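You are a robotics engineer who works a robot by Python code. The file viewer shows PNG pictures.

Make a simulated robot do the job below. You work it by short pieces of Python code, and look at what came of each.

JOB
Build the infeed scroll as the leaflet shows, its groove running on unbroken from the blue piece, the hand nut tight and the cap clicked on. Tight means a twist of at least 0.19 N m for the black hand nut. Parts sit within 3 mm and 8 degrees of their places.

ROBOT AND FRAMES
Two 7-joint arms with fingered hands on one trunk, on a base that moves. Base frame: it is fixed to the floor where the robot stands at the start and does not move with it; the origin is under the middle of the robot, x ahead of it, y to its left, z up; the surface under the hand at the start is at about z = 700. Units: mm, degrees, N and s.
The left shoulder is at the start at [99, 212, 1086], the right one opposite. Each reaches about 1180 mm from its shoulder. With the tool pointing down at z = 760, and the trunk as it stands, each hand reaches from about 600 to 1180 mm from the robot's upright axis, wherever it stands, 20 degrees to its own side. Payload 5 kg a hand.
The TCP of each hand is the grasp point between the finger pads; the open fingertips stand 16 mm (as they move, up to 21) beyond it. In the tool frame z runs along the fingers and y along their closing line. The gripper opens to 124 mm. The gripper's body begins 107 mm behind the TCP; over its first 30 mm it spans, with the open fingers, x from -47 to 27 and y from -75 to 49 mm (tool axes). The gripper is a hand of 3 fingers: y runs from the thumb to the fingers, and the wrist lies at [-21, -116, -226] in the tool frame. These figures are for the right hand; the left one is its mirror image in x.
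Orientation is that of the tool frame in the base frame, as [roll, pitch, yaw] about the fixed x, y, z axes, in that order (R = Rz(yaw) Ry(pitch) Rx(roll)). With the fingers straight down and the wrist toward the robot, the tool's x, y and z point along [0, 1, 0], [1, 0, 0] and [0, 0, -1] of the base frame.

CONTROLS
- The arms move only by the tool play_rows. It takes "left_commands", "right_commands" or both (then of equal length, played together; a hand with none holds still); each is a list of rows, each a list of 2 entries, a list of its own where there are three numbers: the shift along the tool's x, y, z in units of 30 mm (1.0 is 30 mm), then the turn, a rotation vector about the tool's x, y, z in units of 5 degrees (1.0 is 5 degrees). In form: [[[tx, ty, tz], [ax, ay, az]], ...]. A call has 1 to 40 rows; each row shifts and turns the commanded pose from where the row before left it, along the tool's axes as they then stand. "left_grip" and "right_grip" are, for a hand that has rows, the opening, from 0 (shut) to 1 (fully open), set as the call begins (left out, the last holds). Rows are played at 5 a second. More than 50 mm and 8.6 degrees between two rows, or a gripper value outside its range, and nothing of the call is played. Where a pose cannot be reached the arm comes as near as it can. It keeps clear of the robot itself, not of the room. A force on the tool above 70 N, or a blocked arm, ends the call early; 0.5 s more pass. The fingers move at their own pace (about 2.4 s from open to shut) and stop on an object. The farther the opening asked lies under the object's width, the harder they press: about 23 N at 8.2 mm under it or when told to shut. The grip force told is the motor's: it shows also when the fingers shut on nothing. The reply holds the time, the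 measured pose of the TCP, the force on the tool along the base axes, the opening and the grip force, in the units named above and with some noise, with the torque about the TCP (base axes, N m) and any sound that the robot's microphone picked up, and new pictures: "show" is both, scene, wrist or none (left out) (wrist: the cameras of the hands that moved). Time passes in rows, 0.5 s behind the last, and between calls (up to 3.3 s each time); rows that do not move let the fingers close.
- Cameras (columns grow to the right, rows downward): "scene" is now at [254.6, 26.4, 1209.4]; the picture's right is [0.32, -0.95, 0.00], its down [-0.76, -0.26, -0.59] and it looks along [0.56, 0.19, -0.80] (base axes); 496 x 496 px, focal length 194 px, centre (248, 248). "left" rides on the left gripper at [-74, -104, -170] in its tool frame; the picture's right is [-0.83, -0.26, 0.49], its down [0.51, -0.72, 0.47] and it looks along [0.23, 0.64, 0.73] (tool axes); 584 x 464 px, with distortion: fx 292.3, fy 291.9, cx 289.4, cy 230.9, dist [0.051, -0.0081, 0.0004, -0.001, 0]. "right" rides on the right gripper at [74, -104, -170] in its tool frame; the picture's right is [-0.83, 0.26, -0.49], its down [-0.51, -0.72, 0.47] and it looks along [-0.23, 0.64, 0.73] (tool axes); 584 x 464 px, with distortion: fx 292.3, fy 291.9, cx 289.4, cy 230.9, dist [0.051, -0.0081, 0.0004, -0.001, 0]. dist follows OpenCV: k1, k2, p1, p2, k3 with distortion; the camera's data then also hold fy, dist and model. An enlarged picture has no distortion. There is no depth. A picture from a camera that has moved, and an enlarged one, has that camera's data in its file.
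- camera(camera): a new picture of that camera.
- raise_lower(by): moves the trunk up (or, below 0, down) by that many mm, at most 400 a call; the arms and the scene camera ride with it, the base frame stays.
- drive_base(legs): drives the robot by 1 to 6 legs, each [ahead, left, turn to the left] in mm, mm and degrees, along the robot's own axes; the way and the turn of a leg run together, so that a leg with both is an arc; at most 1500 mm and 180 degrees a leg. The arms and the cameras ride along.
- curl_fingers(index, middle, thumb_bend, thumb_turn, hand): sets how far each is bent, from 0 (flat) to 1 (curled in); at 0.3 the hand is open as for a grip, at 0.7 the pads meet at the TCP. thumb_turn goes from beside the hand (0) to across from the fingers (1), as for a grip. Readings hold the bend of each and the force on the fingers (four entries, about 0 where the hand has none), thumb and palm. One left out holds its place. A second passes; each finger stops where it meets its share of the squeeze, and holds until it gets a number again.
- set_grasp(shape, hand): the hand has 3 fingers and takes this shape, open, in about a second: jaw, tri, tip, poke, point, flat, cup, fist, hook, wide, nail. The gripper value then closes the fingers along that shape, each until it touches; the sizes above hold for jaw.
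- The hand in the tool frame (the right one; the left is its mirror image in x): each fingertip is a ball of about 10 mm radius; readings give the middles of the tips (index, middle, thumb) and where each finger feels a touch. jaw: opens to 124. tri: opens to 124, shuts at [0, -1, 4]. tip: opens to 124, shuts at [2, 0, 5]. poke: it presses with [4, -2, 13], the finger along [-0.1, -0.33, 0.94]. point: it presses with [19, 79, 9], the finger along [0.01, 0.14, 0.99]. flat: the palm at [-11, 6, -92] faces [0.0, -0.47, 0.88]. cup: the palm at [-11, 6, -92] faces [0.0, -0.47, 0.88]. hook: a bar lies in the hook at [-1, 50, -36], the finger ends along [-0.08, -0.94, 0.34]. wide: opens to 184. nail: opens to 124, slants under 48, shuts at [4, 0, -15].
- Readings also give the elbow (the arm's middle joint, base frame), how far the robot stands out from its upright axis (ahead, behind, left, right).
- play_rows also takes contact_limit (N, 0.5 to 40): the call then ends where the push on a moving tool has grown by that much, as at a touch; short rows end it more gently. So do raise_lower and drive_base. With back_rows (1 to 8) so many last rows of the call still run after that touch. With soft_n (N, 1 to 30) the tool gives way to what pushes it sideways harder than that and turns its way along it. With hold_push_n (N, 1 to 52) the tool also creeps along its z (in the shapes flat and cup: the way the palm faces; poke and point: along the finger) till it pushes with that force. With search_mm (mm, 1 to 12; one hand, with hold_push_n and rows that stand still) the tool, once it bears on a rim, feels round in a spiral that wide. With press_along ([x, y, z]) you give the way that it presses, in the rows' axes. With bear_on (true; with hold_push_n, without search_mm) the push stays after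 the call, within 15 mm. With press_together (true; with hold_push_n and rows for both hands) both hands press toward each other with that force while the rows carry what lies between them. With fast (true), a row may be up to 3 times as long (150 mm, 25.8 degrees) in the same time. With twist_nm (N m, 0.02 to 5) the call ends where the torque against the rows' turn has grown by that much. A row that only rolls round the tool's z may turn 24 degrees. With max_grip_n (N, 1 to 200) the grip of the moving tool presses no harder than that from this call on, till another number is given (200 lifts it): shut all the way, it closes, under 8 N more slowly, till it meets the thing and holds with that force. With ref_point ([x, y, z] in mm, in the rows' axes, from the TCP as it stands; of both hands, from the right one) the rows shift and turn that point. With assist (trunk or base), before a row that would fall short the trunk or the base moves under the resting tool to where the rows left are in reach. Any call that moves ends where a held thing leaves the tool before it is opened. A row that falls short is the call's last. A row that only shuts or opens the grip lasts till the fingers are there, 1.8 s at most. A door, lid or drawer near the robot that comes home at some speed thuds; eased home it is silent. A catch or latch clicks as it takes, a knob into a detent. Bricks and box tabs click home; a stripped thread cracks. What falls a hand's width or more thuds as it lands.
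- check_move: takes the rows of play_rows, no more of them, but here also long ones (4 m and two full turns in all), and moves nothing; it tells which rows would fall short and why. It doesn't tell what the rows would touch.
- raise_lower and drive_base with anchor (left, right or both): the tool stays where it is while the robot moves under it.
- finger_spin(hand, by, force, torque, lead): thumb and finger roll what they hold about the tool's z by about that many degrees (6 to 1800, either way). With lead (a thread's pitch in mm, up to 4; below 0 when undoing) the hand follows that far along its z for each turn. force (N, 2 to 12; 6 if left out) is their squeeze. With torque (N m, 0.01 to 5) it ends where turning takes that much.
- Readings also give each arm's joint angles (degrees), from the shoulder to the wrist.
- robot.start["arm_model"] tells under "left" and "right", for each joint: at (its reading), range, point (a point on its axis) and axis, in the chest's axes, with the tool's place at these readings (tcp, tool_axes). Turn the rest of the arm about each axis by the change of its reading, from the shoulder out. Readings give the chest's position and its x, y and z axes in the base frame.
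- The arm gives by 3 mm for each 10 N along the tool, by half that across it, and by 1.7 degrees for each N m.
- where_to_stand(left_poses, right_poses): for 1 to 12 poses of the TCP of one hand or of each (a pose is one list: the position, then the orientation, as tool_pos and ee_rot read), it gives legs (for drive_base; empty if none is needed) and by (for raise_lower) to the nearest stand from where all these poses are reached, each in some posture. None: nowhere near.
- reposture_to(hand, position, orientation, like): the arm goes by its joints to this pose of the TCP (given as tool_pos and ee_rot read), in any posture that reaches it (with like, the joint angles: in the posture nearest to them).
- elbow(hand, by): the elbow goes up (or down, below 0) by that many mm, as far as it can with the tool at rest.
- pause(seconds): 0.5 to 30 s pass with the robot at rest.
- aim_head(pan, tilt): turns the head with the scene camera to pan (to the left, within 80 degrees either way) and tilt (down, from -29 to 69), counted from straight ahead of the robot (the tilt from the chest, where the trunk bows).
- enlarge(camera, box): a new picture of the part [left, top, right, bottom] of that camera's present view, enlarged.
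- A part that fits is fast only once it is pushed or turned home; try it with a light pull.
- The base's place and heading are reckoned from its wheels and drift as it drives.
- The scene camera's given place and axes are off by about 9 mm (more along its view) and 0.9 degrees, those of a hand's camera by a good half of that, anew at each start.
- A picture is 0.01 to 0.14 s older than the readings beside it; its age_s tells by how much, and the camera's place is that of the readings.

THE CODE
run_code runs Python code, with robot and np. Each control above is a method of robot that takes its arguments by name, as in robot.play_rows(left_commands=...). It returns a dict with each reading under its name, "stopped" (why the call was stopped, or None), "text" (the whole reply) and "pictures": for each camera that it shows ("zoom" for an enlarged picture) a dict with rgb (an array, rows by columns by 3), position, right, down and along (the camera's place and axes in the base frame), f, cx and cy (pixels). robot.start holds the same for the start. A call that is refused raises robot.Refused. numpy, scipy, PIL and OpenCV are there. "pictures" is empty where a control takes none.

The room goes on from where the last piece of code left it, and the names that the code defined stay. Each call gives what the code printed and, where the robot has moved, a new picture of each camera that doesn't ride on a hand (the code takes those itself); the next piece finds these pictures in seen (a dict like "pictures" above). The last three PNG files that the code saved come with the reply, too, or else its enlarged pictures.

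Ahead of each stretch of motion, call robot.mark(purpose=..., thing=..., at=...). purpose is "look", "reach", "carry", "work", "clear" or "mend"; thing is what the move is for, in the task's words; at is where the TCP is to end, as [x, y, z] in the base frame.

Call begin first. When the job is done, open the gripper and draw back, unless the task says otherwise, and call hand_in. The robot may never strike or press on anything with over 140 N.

Request:
begin()

```text
The code runs in /workdir/runs/start0.
time_s: 0.0
left_tool_pos: [684.4, 359.7, 1151.0]
left_ee_rot: [179.9, 0.0, 90.0]
left_force: [-0.2, 0.1, -0.7]
left_torque: [-0.03, -0.01, 0.01]
left_opening: 123.6
left_grip_force: 0.0
left_shape: jaw
left_bend: [0.3, 0.3, 0.3, 0.97]
left_finger forces: [0.1, 0.1, 0.1, 0.1, 0.1, 0.0]
left_fingertips: [[-9.3, 70.4, 3.5], [15.7, 71.3, 5.0], [-0.4, -71.9, 1.9]]
left_joint angles: [108.4, 53.4, -23.8, 111.7, 66.9, -115.2, 35.2]
left_elbow: [393.8, 589.5, 1028.8]
right_tool_pos: [690.1, -148.3, 1198.9]
right_ee_rot: [180.0, 0.0, 90.0]
right_force: [0.1, -0.4, -0.1]
right_torque: [-0.01, -0.01, 0.0]
right_opening: 123.3
right_grip_force: 0.0
right_shape: jaw
right_bend: [0.3, 0.3, 0.3, 0.97]
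right_finger forces: [0.1, 0.1, 0.0, 0.0, 0.0, 0.1]
right_fingertips: [[8.8, 71.3, 3.4], [-15.9, 71.2, 5.2], [-0.6, -72.3, 1.9]]
right_joint angles: [129.9, 39.1, -48.5, 110.3, 70.8, -115.2, 57.6]
right_elbow: [485.2, -493.8, 1137.1]
trunk travel left (down, up): [-275.0, 288.0]
robot x, y, heading: [-2.6, 0.2, 0.2]
stands out: [786.0, 297.0, 684.0, 586.0]
chest position: [83.4, -0.4, 1098.1]
chest axes: [[0.8074, 0.0, -0.59], [0.0, 1.0, 0.0], [0.59, 0.0, 0.8074]]
head pan, tilt: [19.0, 53.5]
at 0 s; pictures: scene
```

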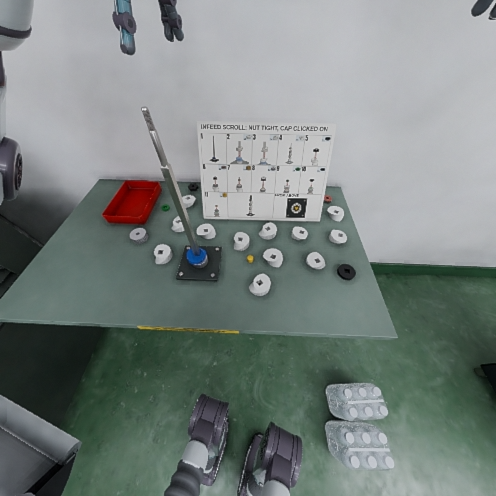

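```python
print(robot.start.keys())
from PIL import Image
import cv2
def sv(p,name):
    Image.fromarray(p['rgb']).save(name)
r=robot.enlarge(camera='scene',box=[192,110,342,230])
print(r['text'])
print({k:(v if k!='rgb' else v.shape) for k,v in r['pictures']['zoom'].items()})
sv(r['pictures']['zoom'],'a.png')
r=robot.enlarge(camera='scene',box=[95,170,235,310])
sv(r['pictures']['zoom'],'b.png')
r=robot.enlarge(camera='scene',box=[225,170,365,310])
sv(r['pictures']['zoom'],'c.png')
print(robot.start['arm_model'])
```

```text
dict_keys(['stopped', 'text', 'time_s', 'left_tool_pos', 'left_ee_rot', 'left_force', 'left_torque', 'left_opening', 'left_grip_force', 'left_shape', 'left_bend', 'left_finger forces', 'left_fingertips', 'left_joint angles', 'left_elbow', 'right_tool_pos', 'right_ee_rot', 'right_force', 'right_torque', 'right_opening', 'right_grip_force', 'right_shape', 'right_bend', 'right_finger forces', 'right_fingertips', 'right_joint angles', 'right_elbow', 'trunk travel left (down, up)', 'robot x, y, heading', 'stands out', 'chest position', 'chest axes', 'head pan, tilt', 'pictures', 'arm_model'])
3.31 times; it has an f, cx and cy of its own
{'position': array([ 254.6,   26.4, 1209.4]), 'right': array([ 0.3249, -0.9457,  0.    ]), 'down': array([-0.7607, -0.2613, -0.5942]), 'along': array([ 0.5619,  0.193 , -0.8043]), 'f': 641.7, 'cx': 185.2, 'cy': 505.9, 'age_s': 0.033, 'rgb': (496, 496, 3)}
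{'left': {'at': [108.39, 53.36, -23.81, 111.73, 66.88, -115.17, 35.17], 'range': [[-66.0, 170.0], [-23.0, 147.0], [-147.0, 147.0], [2.0, 144.0], [-164.0, 164.0], [-115.0, 115.0], [-172.0, 172.0]], 'point': [[20.0, 127.9, 0.0], [20.0, 211.7, 0.0], [101.3, 326.9, 27.0], [291.6, 586.9, 124.9], [283.6, 536.9, 261.6], [225.9, 380.5, 511.4], [278.5, 380.5, 495.4]], 'axis': [[0.0, -1.0, 0.0], [-0.3154, 0.0, 0.949], [-0.5664, -0.8024, -0.1883], [0.8239, -0.546, -0.1515], [0.1922, 0.5209, -0.8317], [-0.1668, -0.8179, -0.5507], [-0.957, -0.0001, 0.29]], 'slides': [False, False, False, False, False, False, False], 'tcp': [452.4, 359.1, 397.6], 'tool_axes': [[-0.0003, 1.0, -0.0006], [0.8076, 0.0006, 0.5898], [0.5898, -0.0003, -0.8076]]}, 'right': {'at': [129.87, 39.07, -48.45, 110.32, 70.85, -115.17, 57.55], 'range': [[-66.0, 170.0], [-23.0, 147.0], [-147.0, 147.0], [2.0, 144.0], [-164.0, 164.0], [-115.0, 115.0], [-172.0, 172.0]], 'point': [[20.0, -128.0, 0.0], [20.0, -211.7, 0.0], [105.5, -302.2, 71.4], [302.8, -492.4, 267.2], [284.5, -398.5, 377.2], [204.6, -169.1, 553.8], [257.2, -169.1, 537.9]], 'axis': [[0.0, -1.0, 0.0], [0.641, 0.0, -0.7675], [0.5959, -0.6303, 0.4976], [-0.8006, -0.5149, 0.3065], [-0.2661, 0.7637, 0.5882], [0.2445, -0.5367, 0.8075], [0.9571, -0.0001, -0.2899]], 'slides': [False, False, False, False, False, False, False], 'tcp': [431.1, -147.8, 440.0], 'tool_axes': [[0.0002, 1.0, 0.0002], [0.8075, -0.0003, 0.5899], [0.5899, 0.0001, -0.8075]]}}
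at 0 s; pictures: a.png, b.png, c.png
```

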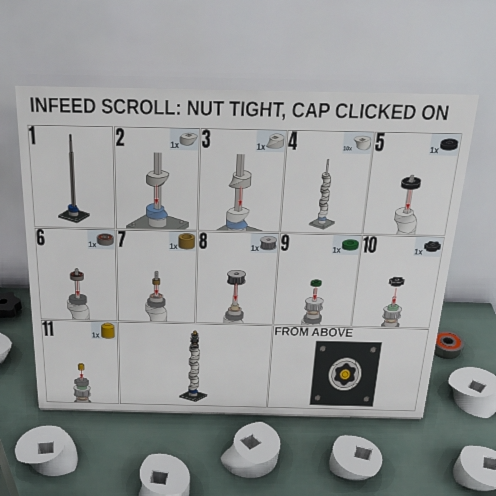

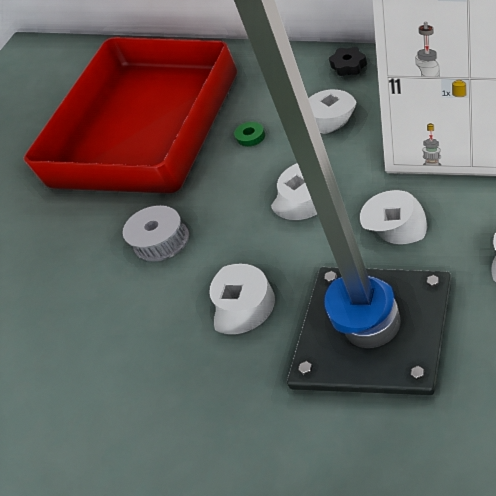

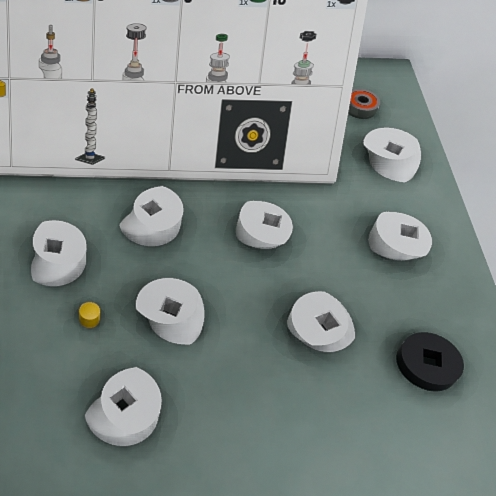

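```python
def zoom(box,name=None,cam='scene',scale=2):
    r=robot.enlarge(camera=cam,box=box)
    p=r['pictures']['zoom']
    if name:
        im=Image.fromarray(p['rgb'])
        im=im.resize((int(im.width*scale),int(im.height*scale)),Image.LANCZOS)
        im.save(name)
    return p
zoom([197,140,272,215],'a.png')
zoom([260,140,335,215],'b.png')
zoom([200,165,270,235],'c.png')
```

```text
at 0 s; pictures: a.png, b.png, c.png
```

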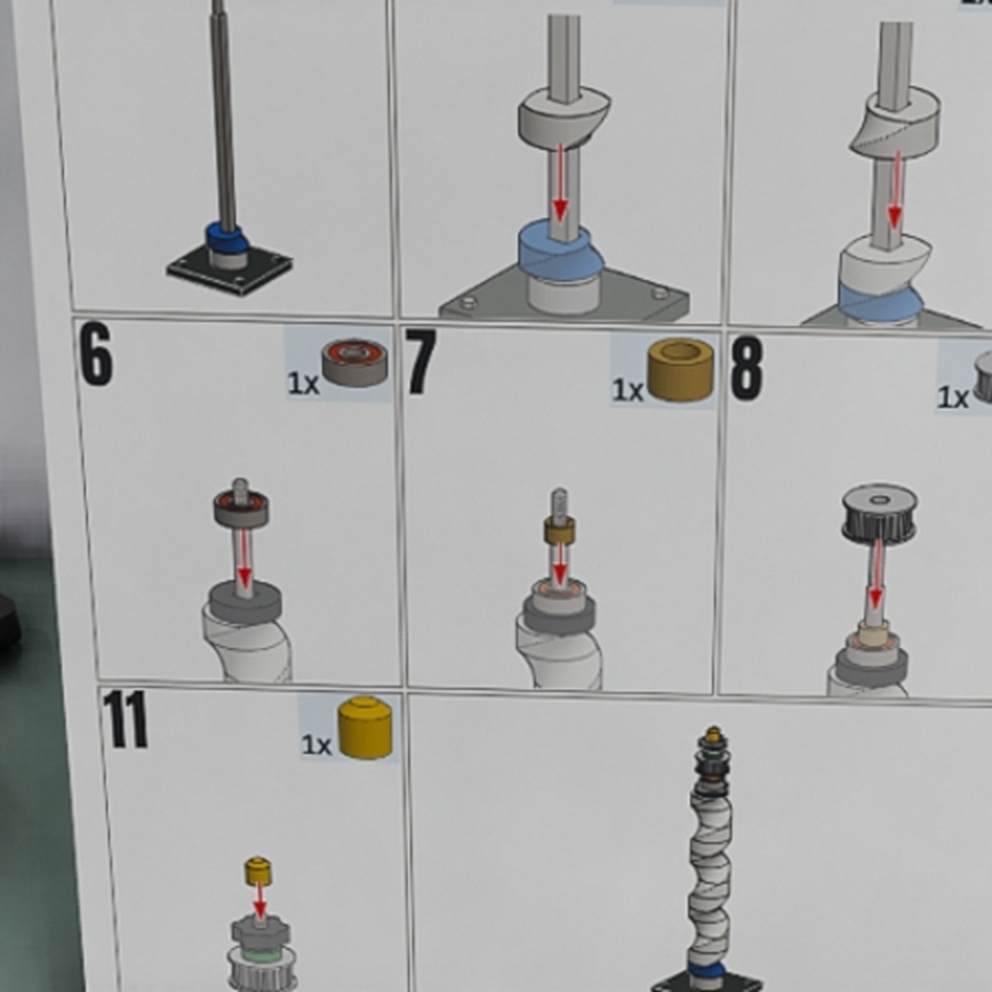

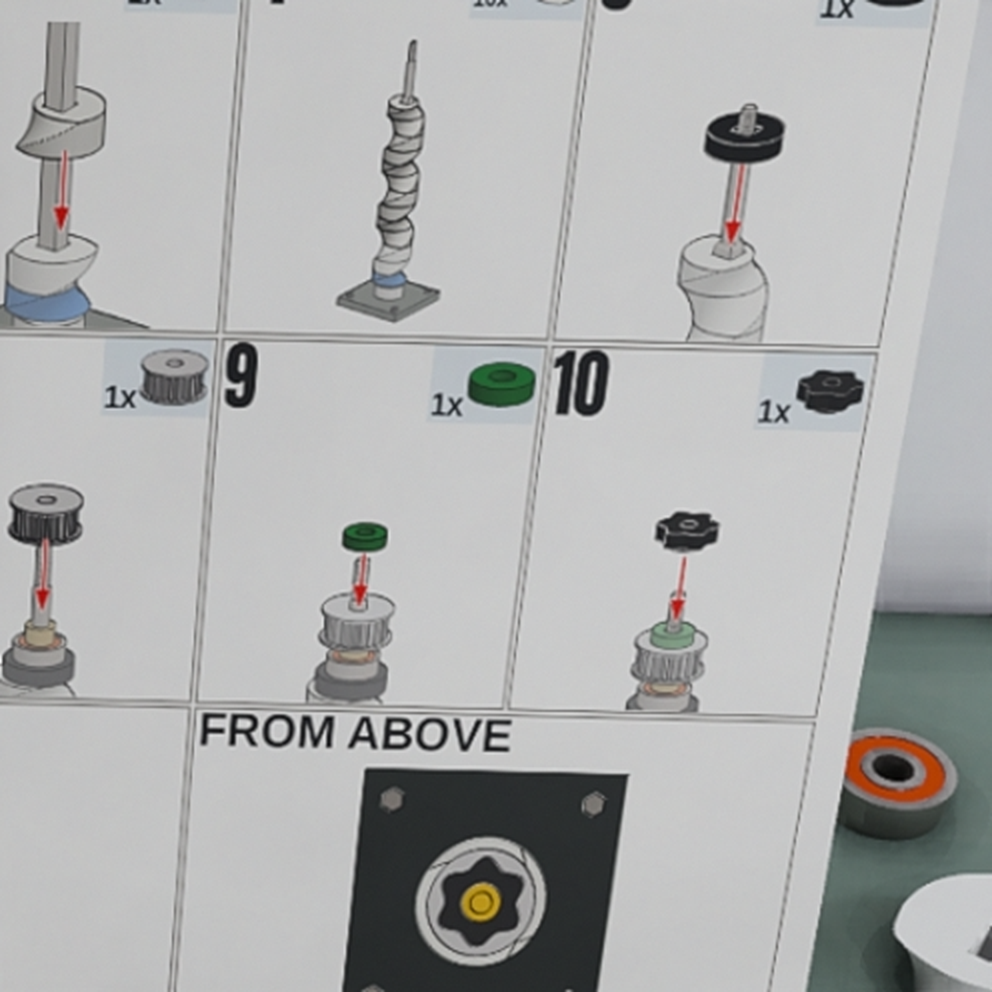

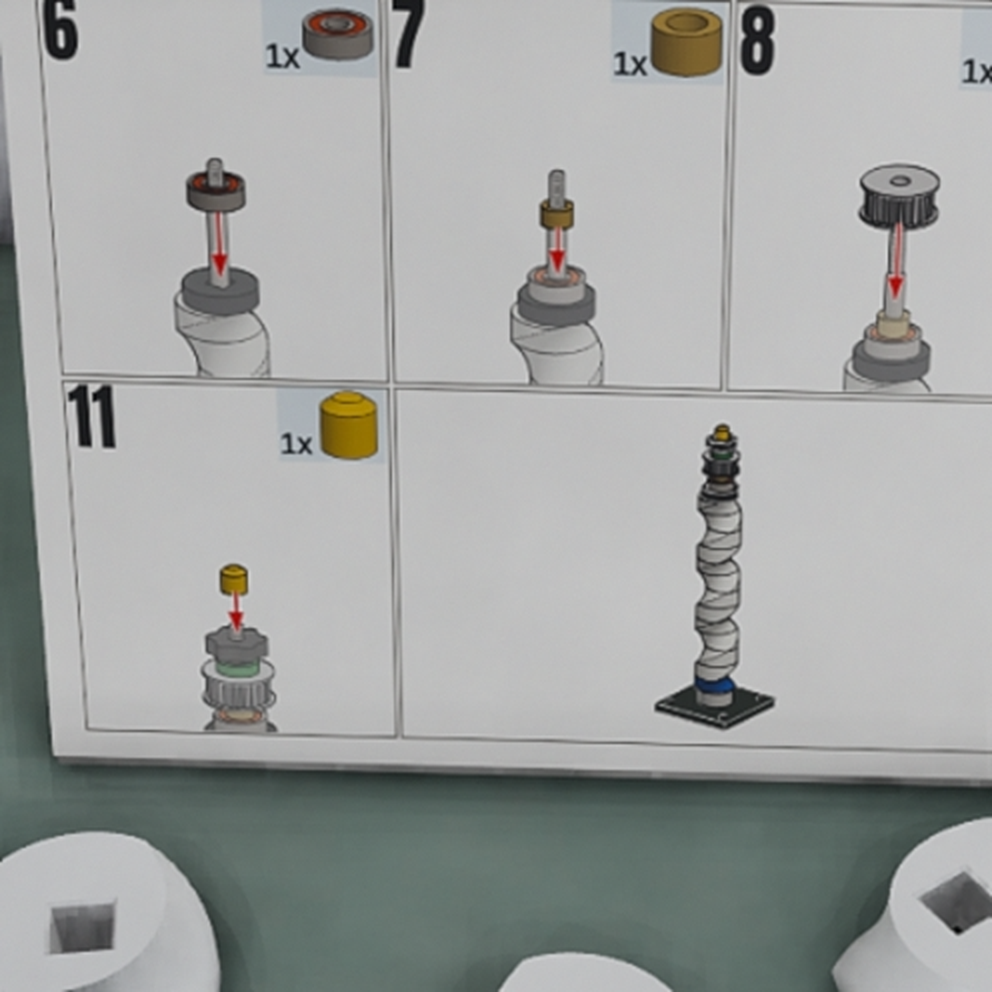

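```python
zoom([220,130,285,195],'a.png')
zoom([270,130,335,195],'b.png')
zoom([125,100,190,165],'c.png')
```

```text
at 0 s; pictures: a.png, b.png, c.png
```

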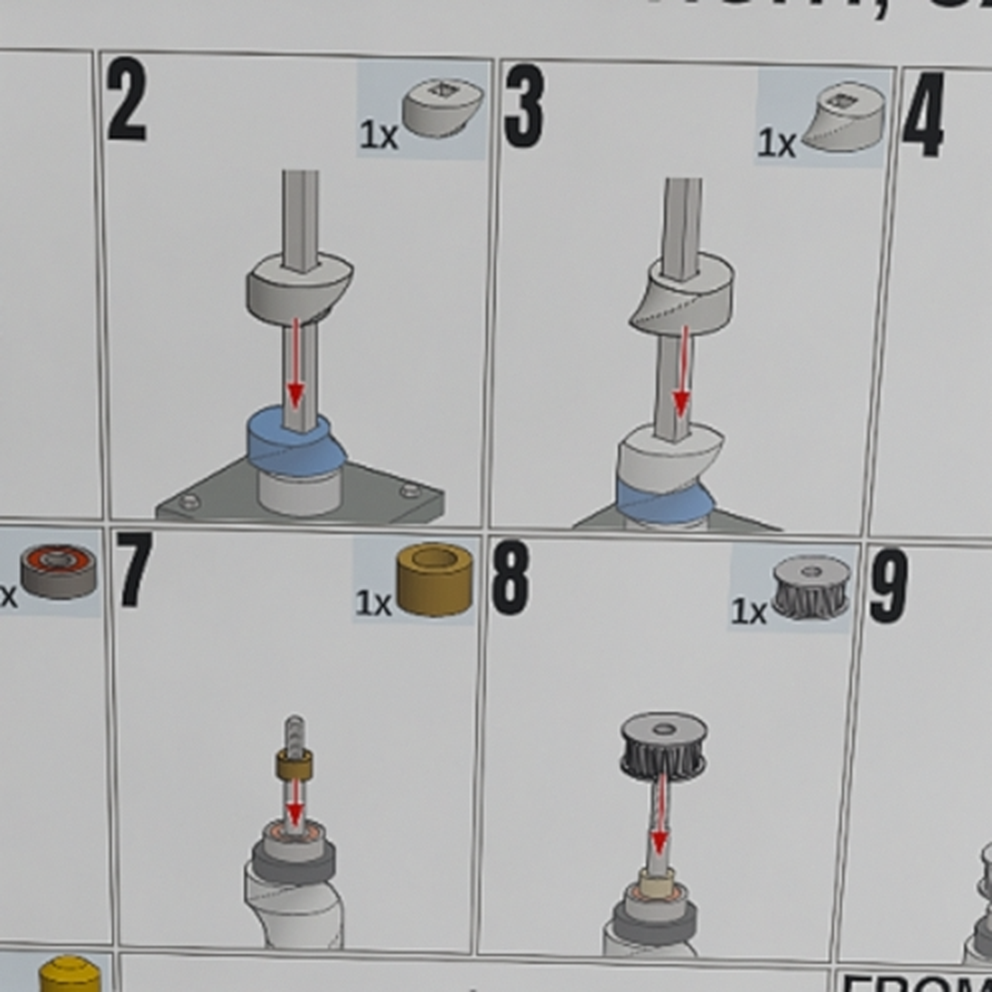

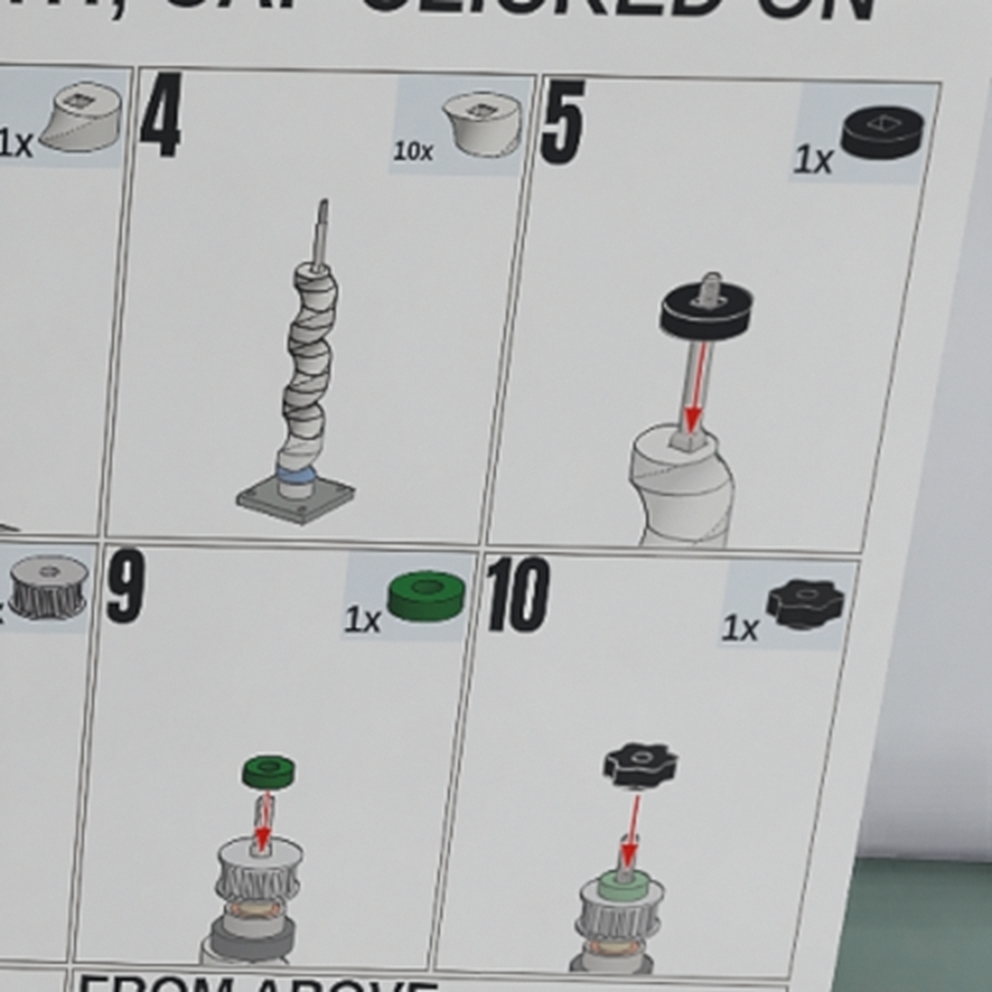

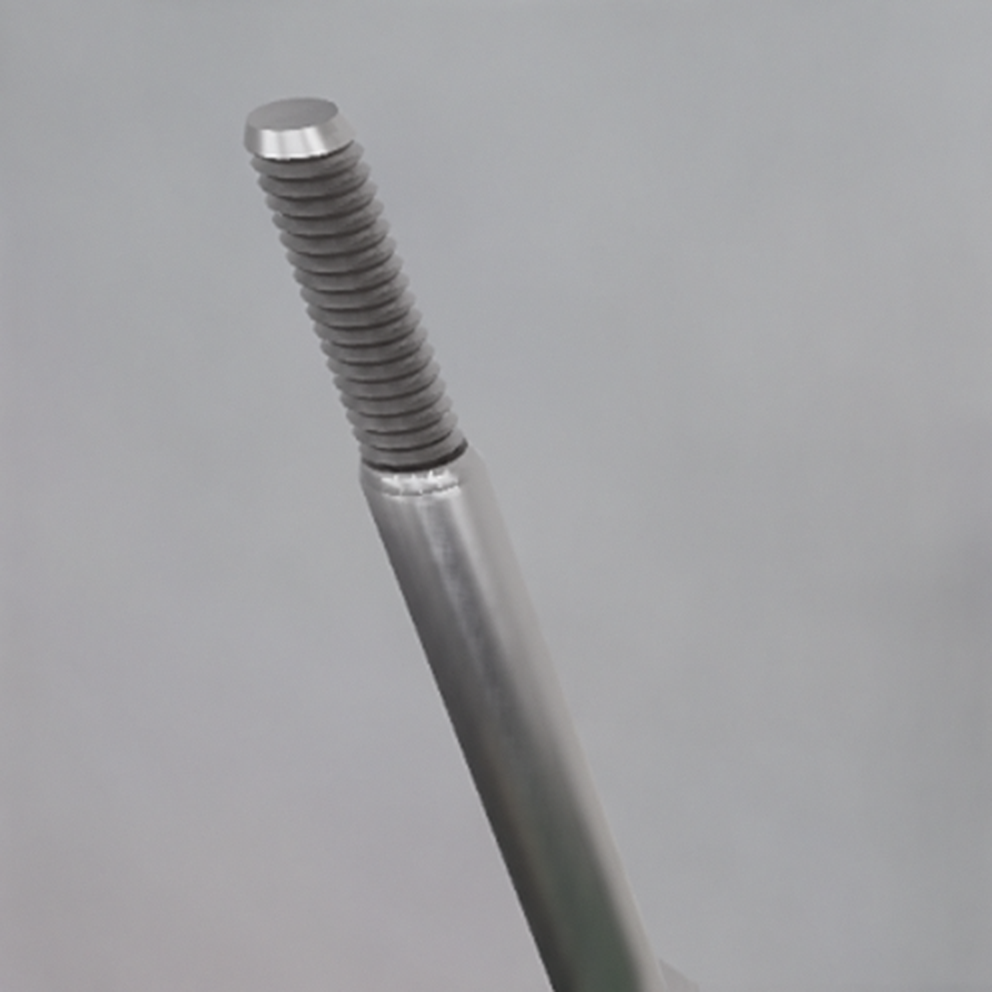

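```python
for c,n in (('left','a.png'),('right','b.png')):
    r=robot.camera(camera=c); p=r['pictures'][c]
    print({k:(v if k!='rgb' else v.shape) for k,v in p.items()})
    Image.fromarray(p['rgb']).resize((1168,928),Image.LANCZOS).save(n)
zoom([165,225,235,295],'c.png')
```

```text
{'position': array([ 578.1,  284.4, 1323.2]), 'right': array([-0.2621, -0.831 , -0.4906]), 'down': array([-0.7213,  0.5063, -0.4726]), 'along': array([ 0.6412,  0.23  , -0.7321]), 'f': 292.3, 'cx': 289.4, 'cy': 230.9, 'fy': 291.9, 'dist': array([ 0.051 , -0.0081,  0.0004, -0.001 ,  0.    ]), 'model': 'radial', 'age_s': 0.052, 'rgb': (464, 584, 3)}
{'position': array([ 586.1,  -73.2, 1368. ]), 'right': array([ 0.2618, -0.8299,  0.4926]), 'down': array([-0.7218, -0.5072, -0.471 ]), 'along': array([ 0.6407, -0.2323, -0.7318]), 'f': 292.3, 'cx': 289.4, 'cy': 230.9, 'fy': 291.9, 'dist': array([ 0.051 , -0.0081,  0.0004, -0.001 ,  0.    ]), 'model': 'radial', 'age_s': 0.044, 'rgb': (464, 584, 3)}
at 0 s; pictures: a.png, b.png, c.png
```

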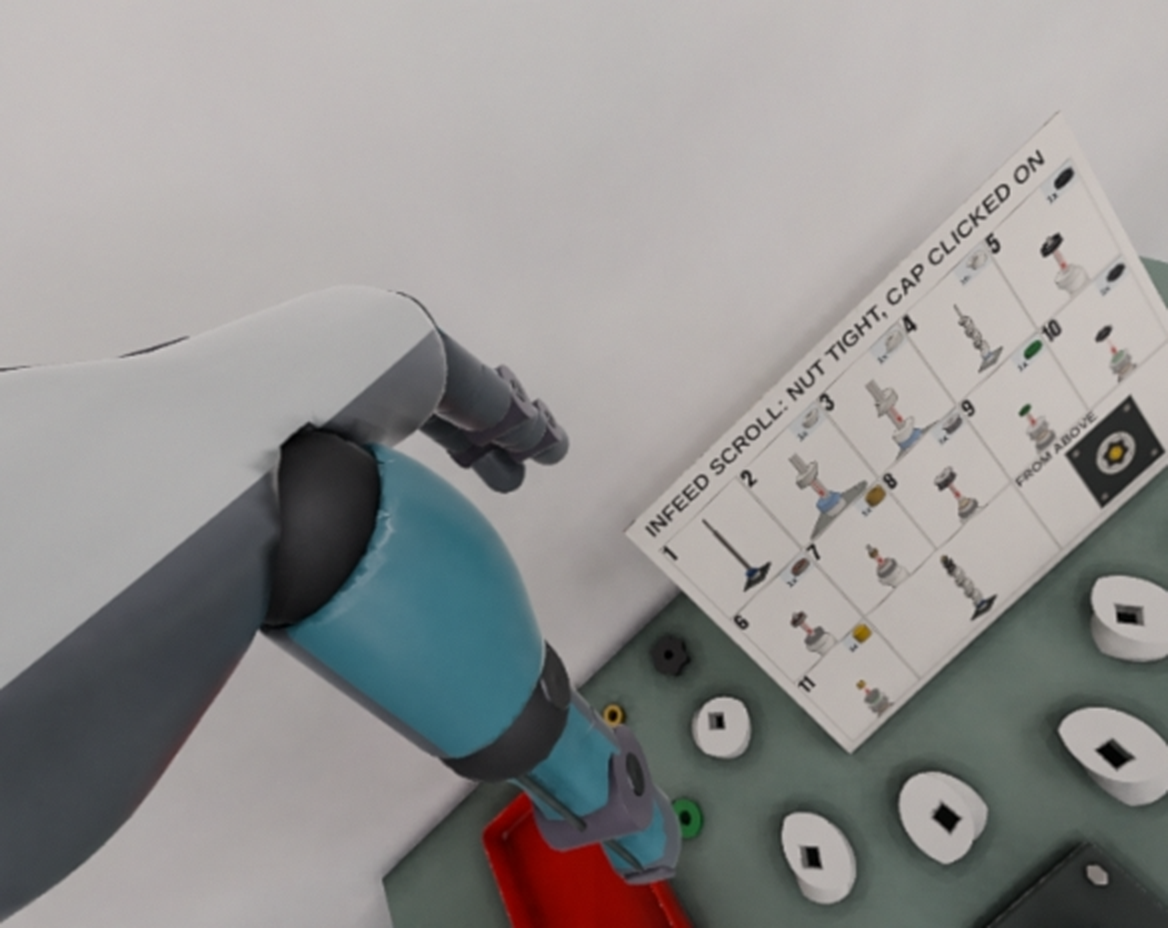

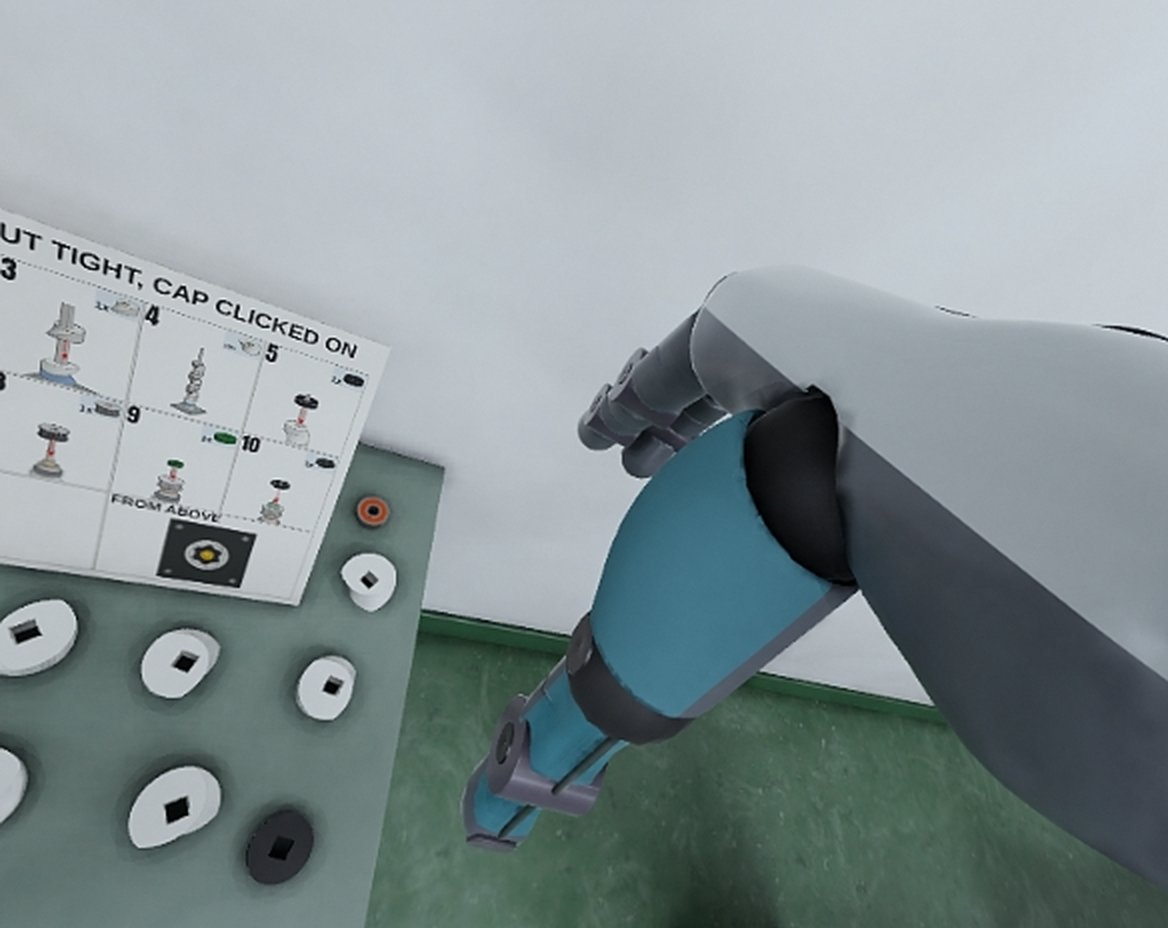

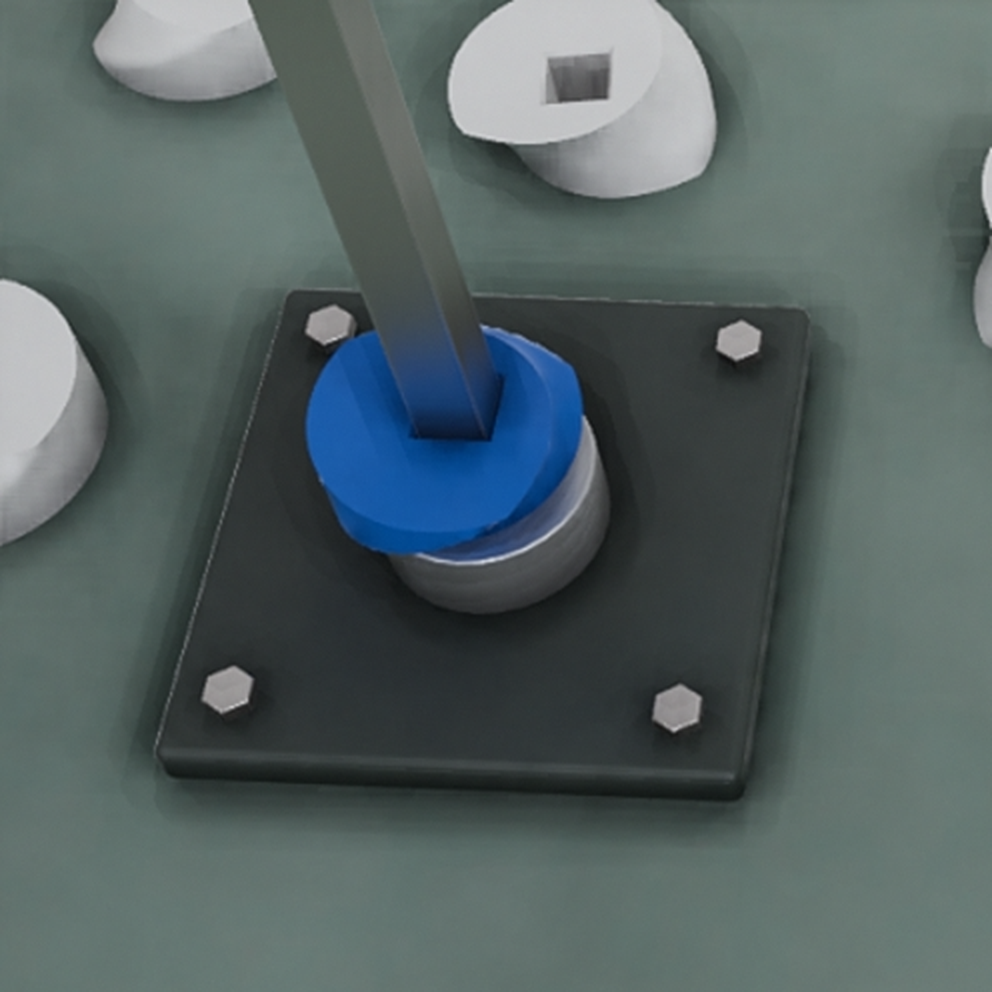

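```python
import time, os
print(os.cpu_count())
from scipy.spatial.transform import Rotation as Rot
from scipy.optimize import least_squares, minimize
np.set_printoptions(precision=2,suppress=True,linewidth=160)
def camR(p):
    M=np.array([p['right'],p['down'],p['along']]).T
    U,S,Vt=np.linalg.svd(M); return U@Vt
def ray(p,u,v):
    if 'dist' in p and p['dist'] is not None:
        K=np.array([[p['f'],0,p['cx']],[0,p['fy'],p['cy']],[0,0,1]])
        x,y=cv2.undistortPoints(np.array([[[u,v]]],float),K,np.array(p['dist']))[0,0]
    else:
        x,y=(u-p['cx'])/p['f'],(v-p['cy'])/p.get('fy',p['f'])
    d=camR(p)@np.array([x,y,1.]); return d/np.linalg.norm(d)
def onz(p,u,v,z):
    d=ray(p,u,v); o=np.array(p['position']); return o+d*(z-o[2])/d[2]
def proj(p,X):
    X=np.atleast_2d(X); c=(X-p['position'])@camR(p)
    x,y=c[:,0]/c[:,2],c[:,1]/c[:,2]
    if 'dist' in p and p['dist'] is not None:
        k1,k2,p1,p2,k3=p['dist']; r2=x*x+y*y; k=1+k1*r2+k2*r2**2+k3*r2**3
        x,y=x*k+2*p1*x*y+p2*(r2+2*x*x), y*k+p1*(r2+2*y*y)+2*p2*x*y
    return np.stack([x*p['f']+p['cx'],y*p.get('fy',p['f'])+p['cy']],1)
def tri(obs):
    A=np.zeros((3,3));b=np.zeros(3)
    for p,u,v in obs:
        d=ray(p,u,v);M=np.eye(3)-np.outer(d,d);A+=M;b+=M@p['position']
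    X=np.linalg.solve(A,b)
    return X,[np.linalg.norm(np.cross(ray(p,u,v),X-p['position'])) for p,u,v in obs]
S0=robot.camera(camera='scene')['pictures']['scene']
L0=robot.camera(camera='left')['pictures']['left']
R0=robot.camera(camera='right')['pictures']['right']
px={'A':(163,253),'B':(179,222),'C':(188,201),'D':(206,231),'E':(241,241),'F':(268,230),'G':(299,233),'H':(336,212),'I':(338,236),'J':(273,257),'K':(315,260),'L':(260,284)}
Z0={}
tiles=[]
for k,(u,v) in px.items():
    p=zoom([u-18,v-18,u+18,v+18]); Z0[k]=p
    print(k,p['rgb'].shape,p['f'],onz(S0,u,v,715))
    t=cv2.resize(p['rgb'],(400,400),interpolation=cv2.INTER_AREA); cv2.putText(t,k,(5,30),0,1,(255,255,0),2); tiles.append(t)
Image.fromarray(np.vstack([np.hstack(tiles[i*3:i*3+3]) for i in range(2)])).save('a.png')
Image.fromarray(np.vstack([np.hstack(tiles[i*3:i*3+3]) for i in range(2,4)])).save('b.png')
```

```text
2
A (496, 496, 3) 2674.0 [495.92 388.6  715.  ]
B (496, 496, 3) 2674.0 [628.67 411.31 715.  ]
C (496, 496, 3) 2674.0 [737.96 437.11 715.  ]
D (496, 496, 3) 2674.0 [621.49 302.79 715.  ]
E (496, 496, 3) 2674.0 [619.39 175.79 715.  ]
F (496, 496, 3) 2674.0 [694.05 105.47 715.  ]
G (496, 496, 3) 2674.0 [714.89   3.41 715.  ]
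H (496, 496, 3) 2674.0 [ 860.25 -106.99  715.  ]
I (496, 496, 3) 2674.0 [ 743.86 -121.31  715.  ]
J (496, 496, 3) 2674.0 [592.48  61.53 715.  ]
K (496, 496, 3) 2674.0 [623.2  -61.52 715.  ]
L (496, 496, 3) 2674.0 [492.97  72.95 715.  ]
at 0 s; pictures: a.png, b.png
```

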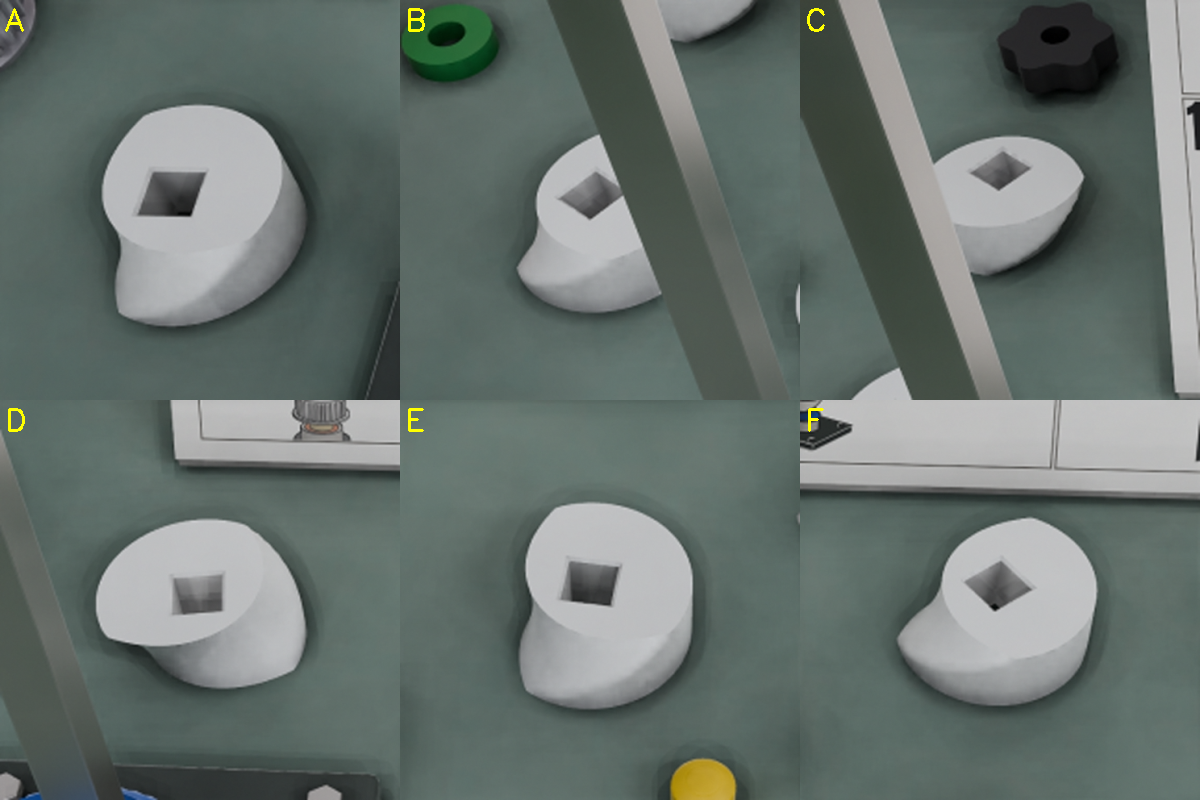

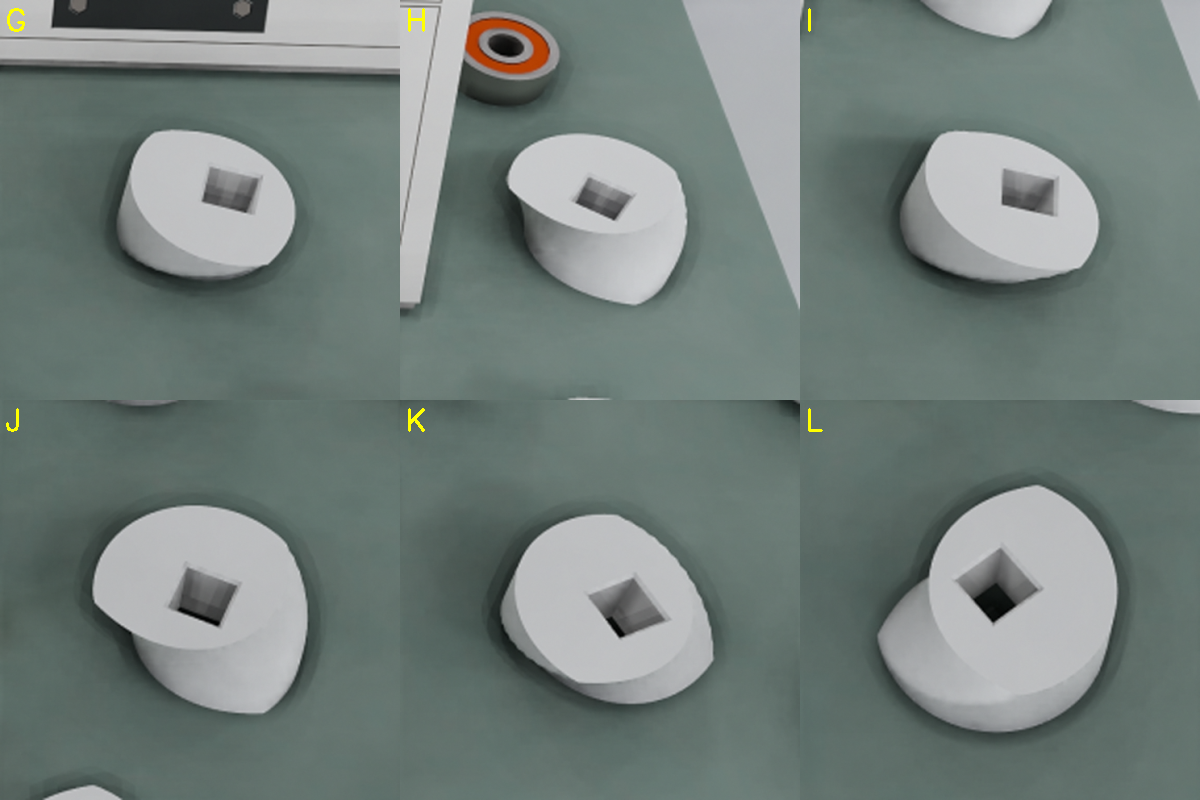

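```python
def zoom_at(cam,P,X,half):
    u,v=proj(P,np.array(X,float))[0]
    H,W=P['rgb'].shape[:2]
    if not(0<u<W and 0<v<H): return None
    hw=half*W/H if cam!='scene' else half
    b=[u-hw,v-half,u+hw,v+half]
    dx=max(0,-b[0])-max(0,b[2]-W); dy=max(0,-b[1])-max(0,b[3]-H)
    b=[b[0]+dx,b[1]+dy,b[2]+dx,b[3]+dy]
    return zoom([int(round(x)) for x in b],cam=cam)
ZL={};ZR={}
pos0={k:onz(S0,*px[k],715) for k in px}
for k in 'BCDEF':
    ZL[k]=zoom_at('left',L0,pos0[k],40)
for k in 'FGHIKJ':
    ZR[k]=zoom_at('right',R0,pos0[k],40)
def sheet(d,name,n=3,w=500):
    tiles=[]
    for k,p in d.items():
        if p is None: continue
        im=p['rgb'] if isinstance(p,dict) else p
        t=cv2.resize(im,(w,int(w*im.shape[0]/im.shape[1])),interpolation=cv2.INTER_AREA); cv2.putText(t,str(k),(5,30),0,1,(255,255,0),2); tiles.append(t)
    h=max(t.shape[0] for t in tiles)
    tiles=[np.pad(t,((0,h-t.shape[0]),(0,0),(0,0))) for t in tiles]
    while len(tiles)%n: tiles.append(np.zeros_like(tiles[0]))
    Image.fromarray(np.vstack([np.hstack(tiles[i:i+n]) for i in range(0,len(tiles),n)])).save(name)
sheet(ZL,'a.png');sheet(ZR,'b.png')
print({k:(v if k!='rgb' else v.shape) for k,v in ZL['D'].items()})
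```

```text
{'position': array([ 578.1,  284.4, 1323.2]), 'right': array([-0.26, -0.83, -0.49]), 'down': array([-0.72,  0.51, -0.47]), 'along': array([ 0.64,  0.23, -0.73]), 'f': 1727.5, 'cx': -690.6, 'cy': -728.7, 'age_s': 0.052, 'rgb': (462, 584, 3)}
at 0 s; pictures: a.png, b.png
```

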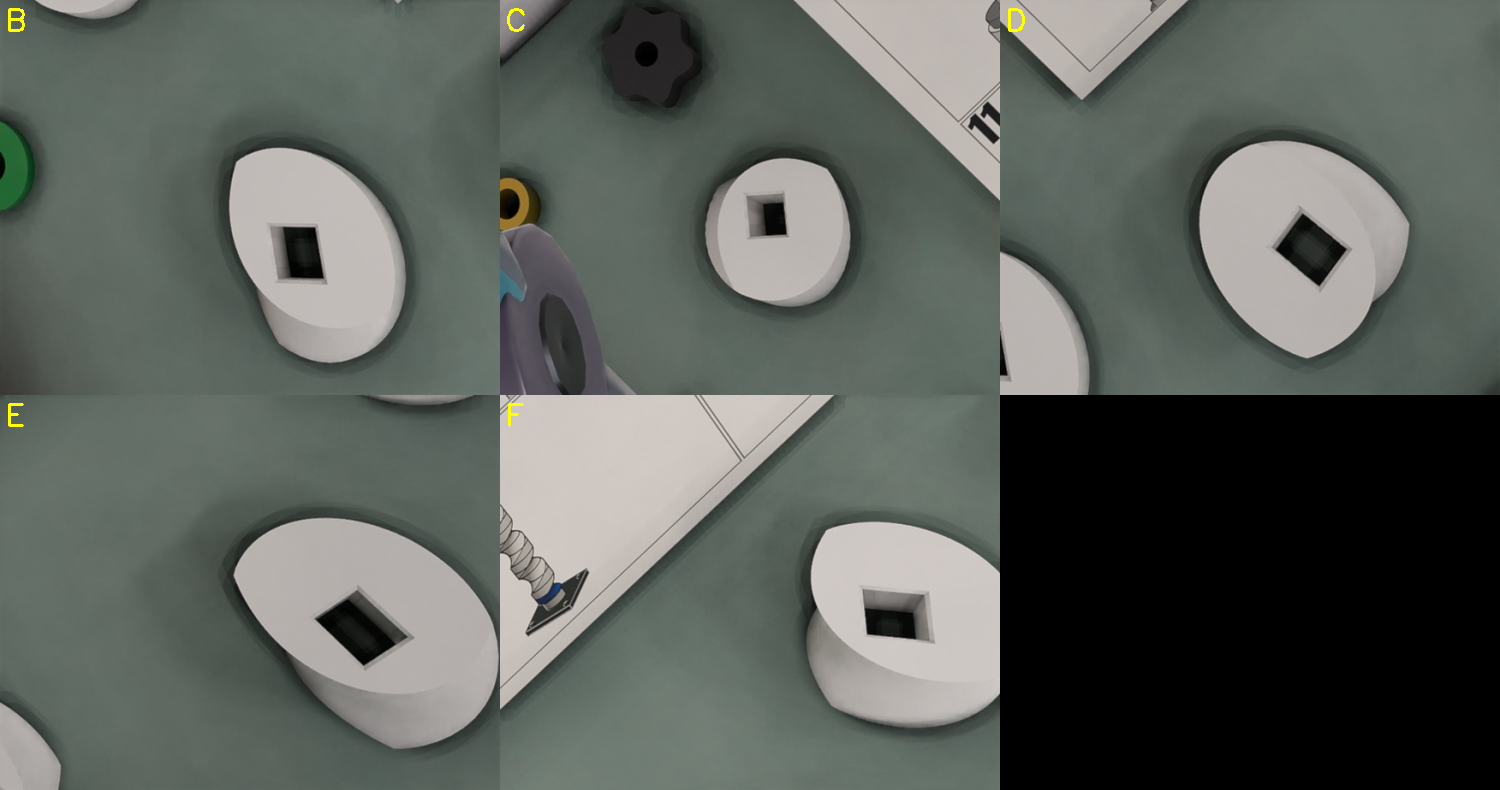

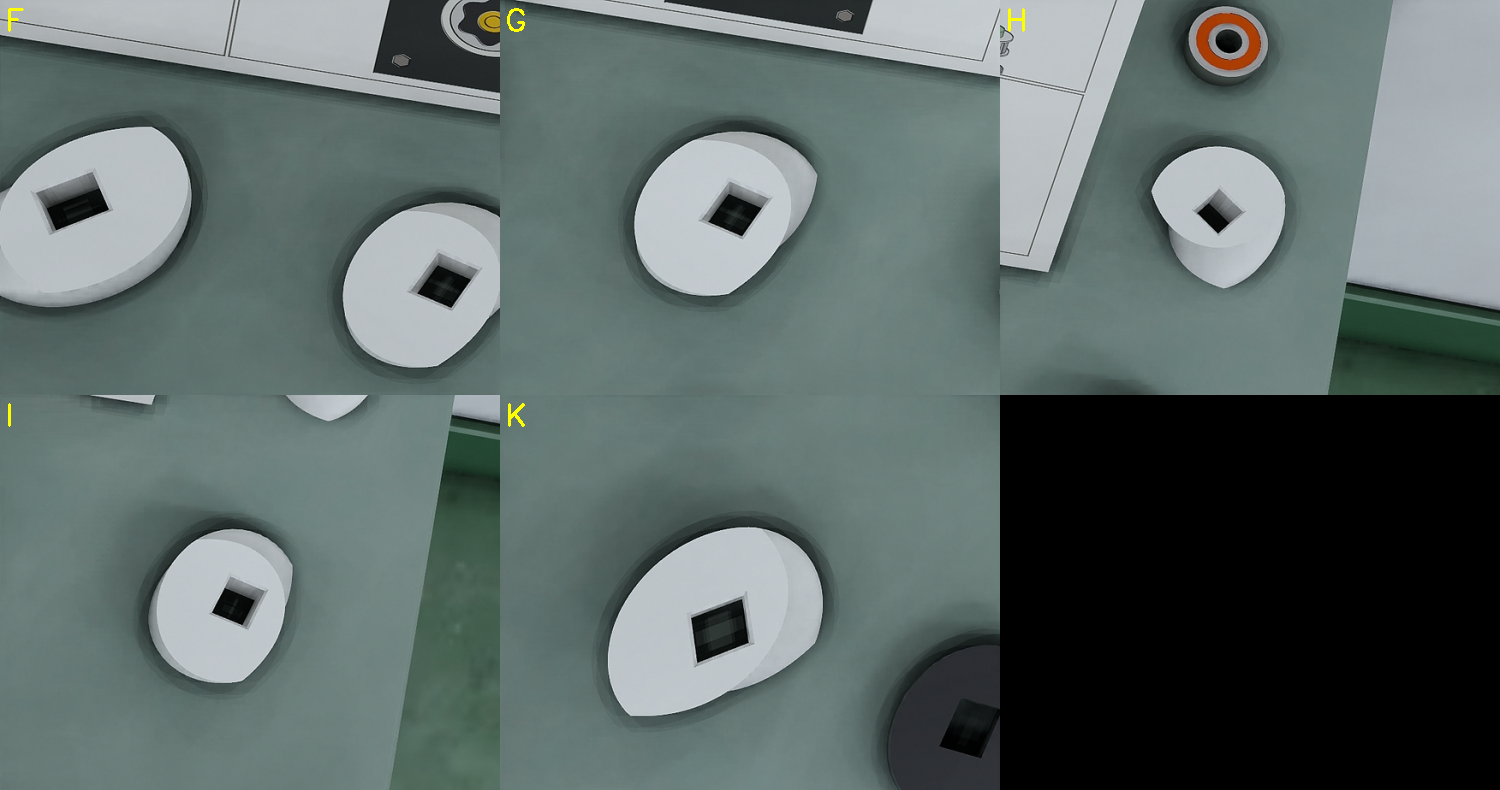

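```python
hs={'A':(171,192),'B':(195,195),'C':(200,170),'D':(198,193),'E':(191,182),'F':(199,185),'G':(233,189),'H':(203,199),'I':(230,193),'J':(205,195),'K':(228,207),'L':(199,184)}
hl={'B':(297,254),'C':(268,215),'D':(312,249),'E':(364,232),'F':(397,219)}
hr={'F':(72,203),'G':(236,209),'H':(220,211),'I':(239,207),'K':(221,235)}
for k in hs:
    o=[(Z0[k],hs[k][0]*496/400,hs[k][1]*496/400)]
    if k in hl: print(k,'L',tri(o+[(ZL[k],hl[k][0]*584/500,hl[k][1]*584/500)]))
    if k in hr: print(k,'R',tri(o+[(ZR[k],hr[k][0]*584/500,hr[k][1]*584/500)]))
def rect(p,c,z,half=45,s=5):
    # top view: up = +x, left = +y
    n=int(2*half*s); g=(np.arange(n)-(n-1)/2)/s
    yy,xx=np.meshgrid(-g,-g)
    X=np.stack([c[0]+xx,c[1]+yy,np.full_like(xx,z)],-1).reshape(-1,3)
    uv=proj(p,X).reshape(n,n,2).astype(np.float32)
    return cv2.remap(p['rgb'],uv[...,0],uv[...,1],cv2.INTER_CUBIC)
d={}
for k in hs:
    c=onz(Z0[k],hs[k][0]*496/400,hs[k][1]*496/400,730); print(k,c)
    d[k]=rect(Z0[k],c,730)
sheet(d,'a.png',4,400)
```

```text
B L (array([610.21, 397.14, 739.3 ]), [np.float64(2.5739545248159383), np.float64(2.5739545248158238)])
C L (array([725.29, 424.94, 740.6 ]), [np.float64(1.8426134479482972), np.float64(1.8426134479484326)])
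D L (array([604.04, 292.28, 739.83]), [np.float64(2.0371481546319905), np.float64(2.037148154632086)])
E L (array([605.86, 174.06, 739.17]), [np.float64(1.303751900759036), np.float64(1.3037519007588803)])
F L (array([678.67, 104.12, 737.98]), [np.float64(0.6766943471900412), np.float64(0.6766943471898423)])
F R (array([682.54, 107.05, 735.75]), [np.float64(3.0922379931873043), np.float64(3.0922379931872253)])
G R (array([705.5 ,  -1.22, 734.23]), [np.float64(3.004418947568911), np.float64(3.004418947568945)])
H R (array([ 842.15, -100.84,  731.27]), [np.float64(2.816416489078505), np.float64(2.816416489078477)])
I R (array([ 734.27, -121.95,  731.15]), [np.float64(2.7393012057667523), np.float64(2.739301205766717)])
K R (array([610.53, -63.22, 733.25]), [np.float64(2.4169875925109414), np.float64(2.4169875925109294)])
A [488.31 386.6  730.  ]
B [618.67 402.23 730.  ]
C [737.05 432.42 730.  ]
D [612.65 296.22 730.  ]
E [613.65 175.95 730.  ]
F [686.41 104.93 730.  ]
G [708.36  -4.34 730.  ]
H [ 842.69 -103.84  730.  ]
I [ 734.59 -124.92  730.  ]
J [584.22  59.6  730.  ]
K [612.21 -66.14 730.  ]
L [489.74  73.   730.  ]
at 0 s; pictures: a.png
```

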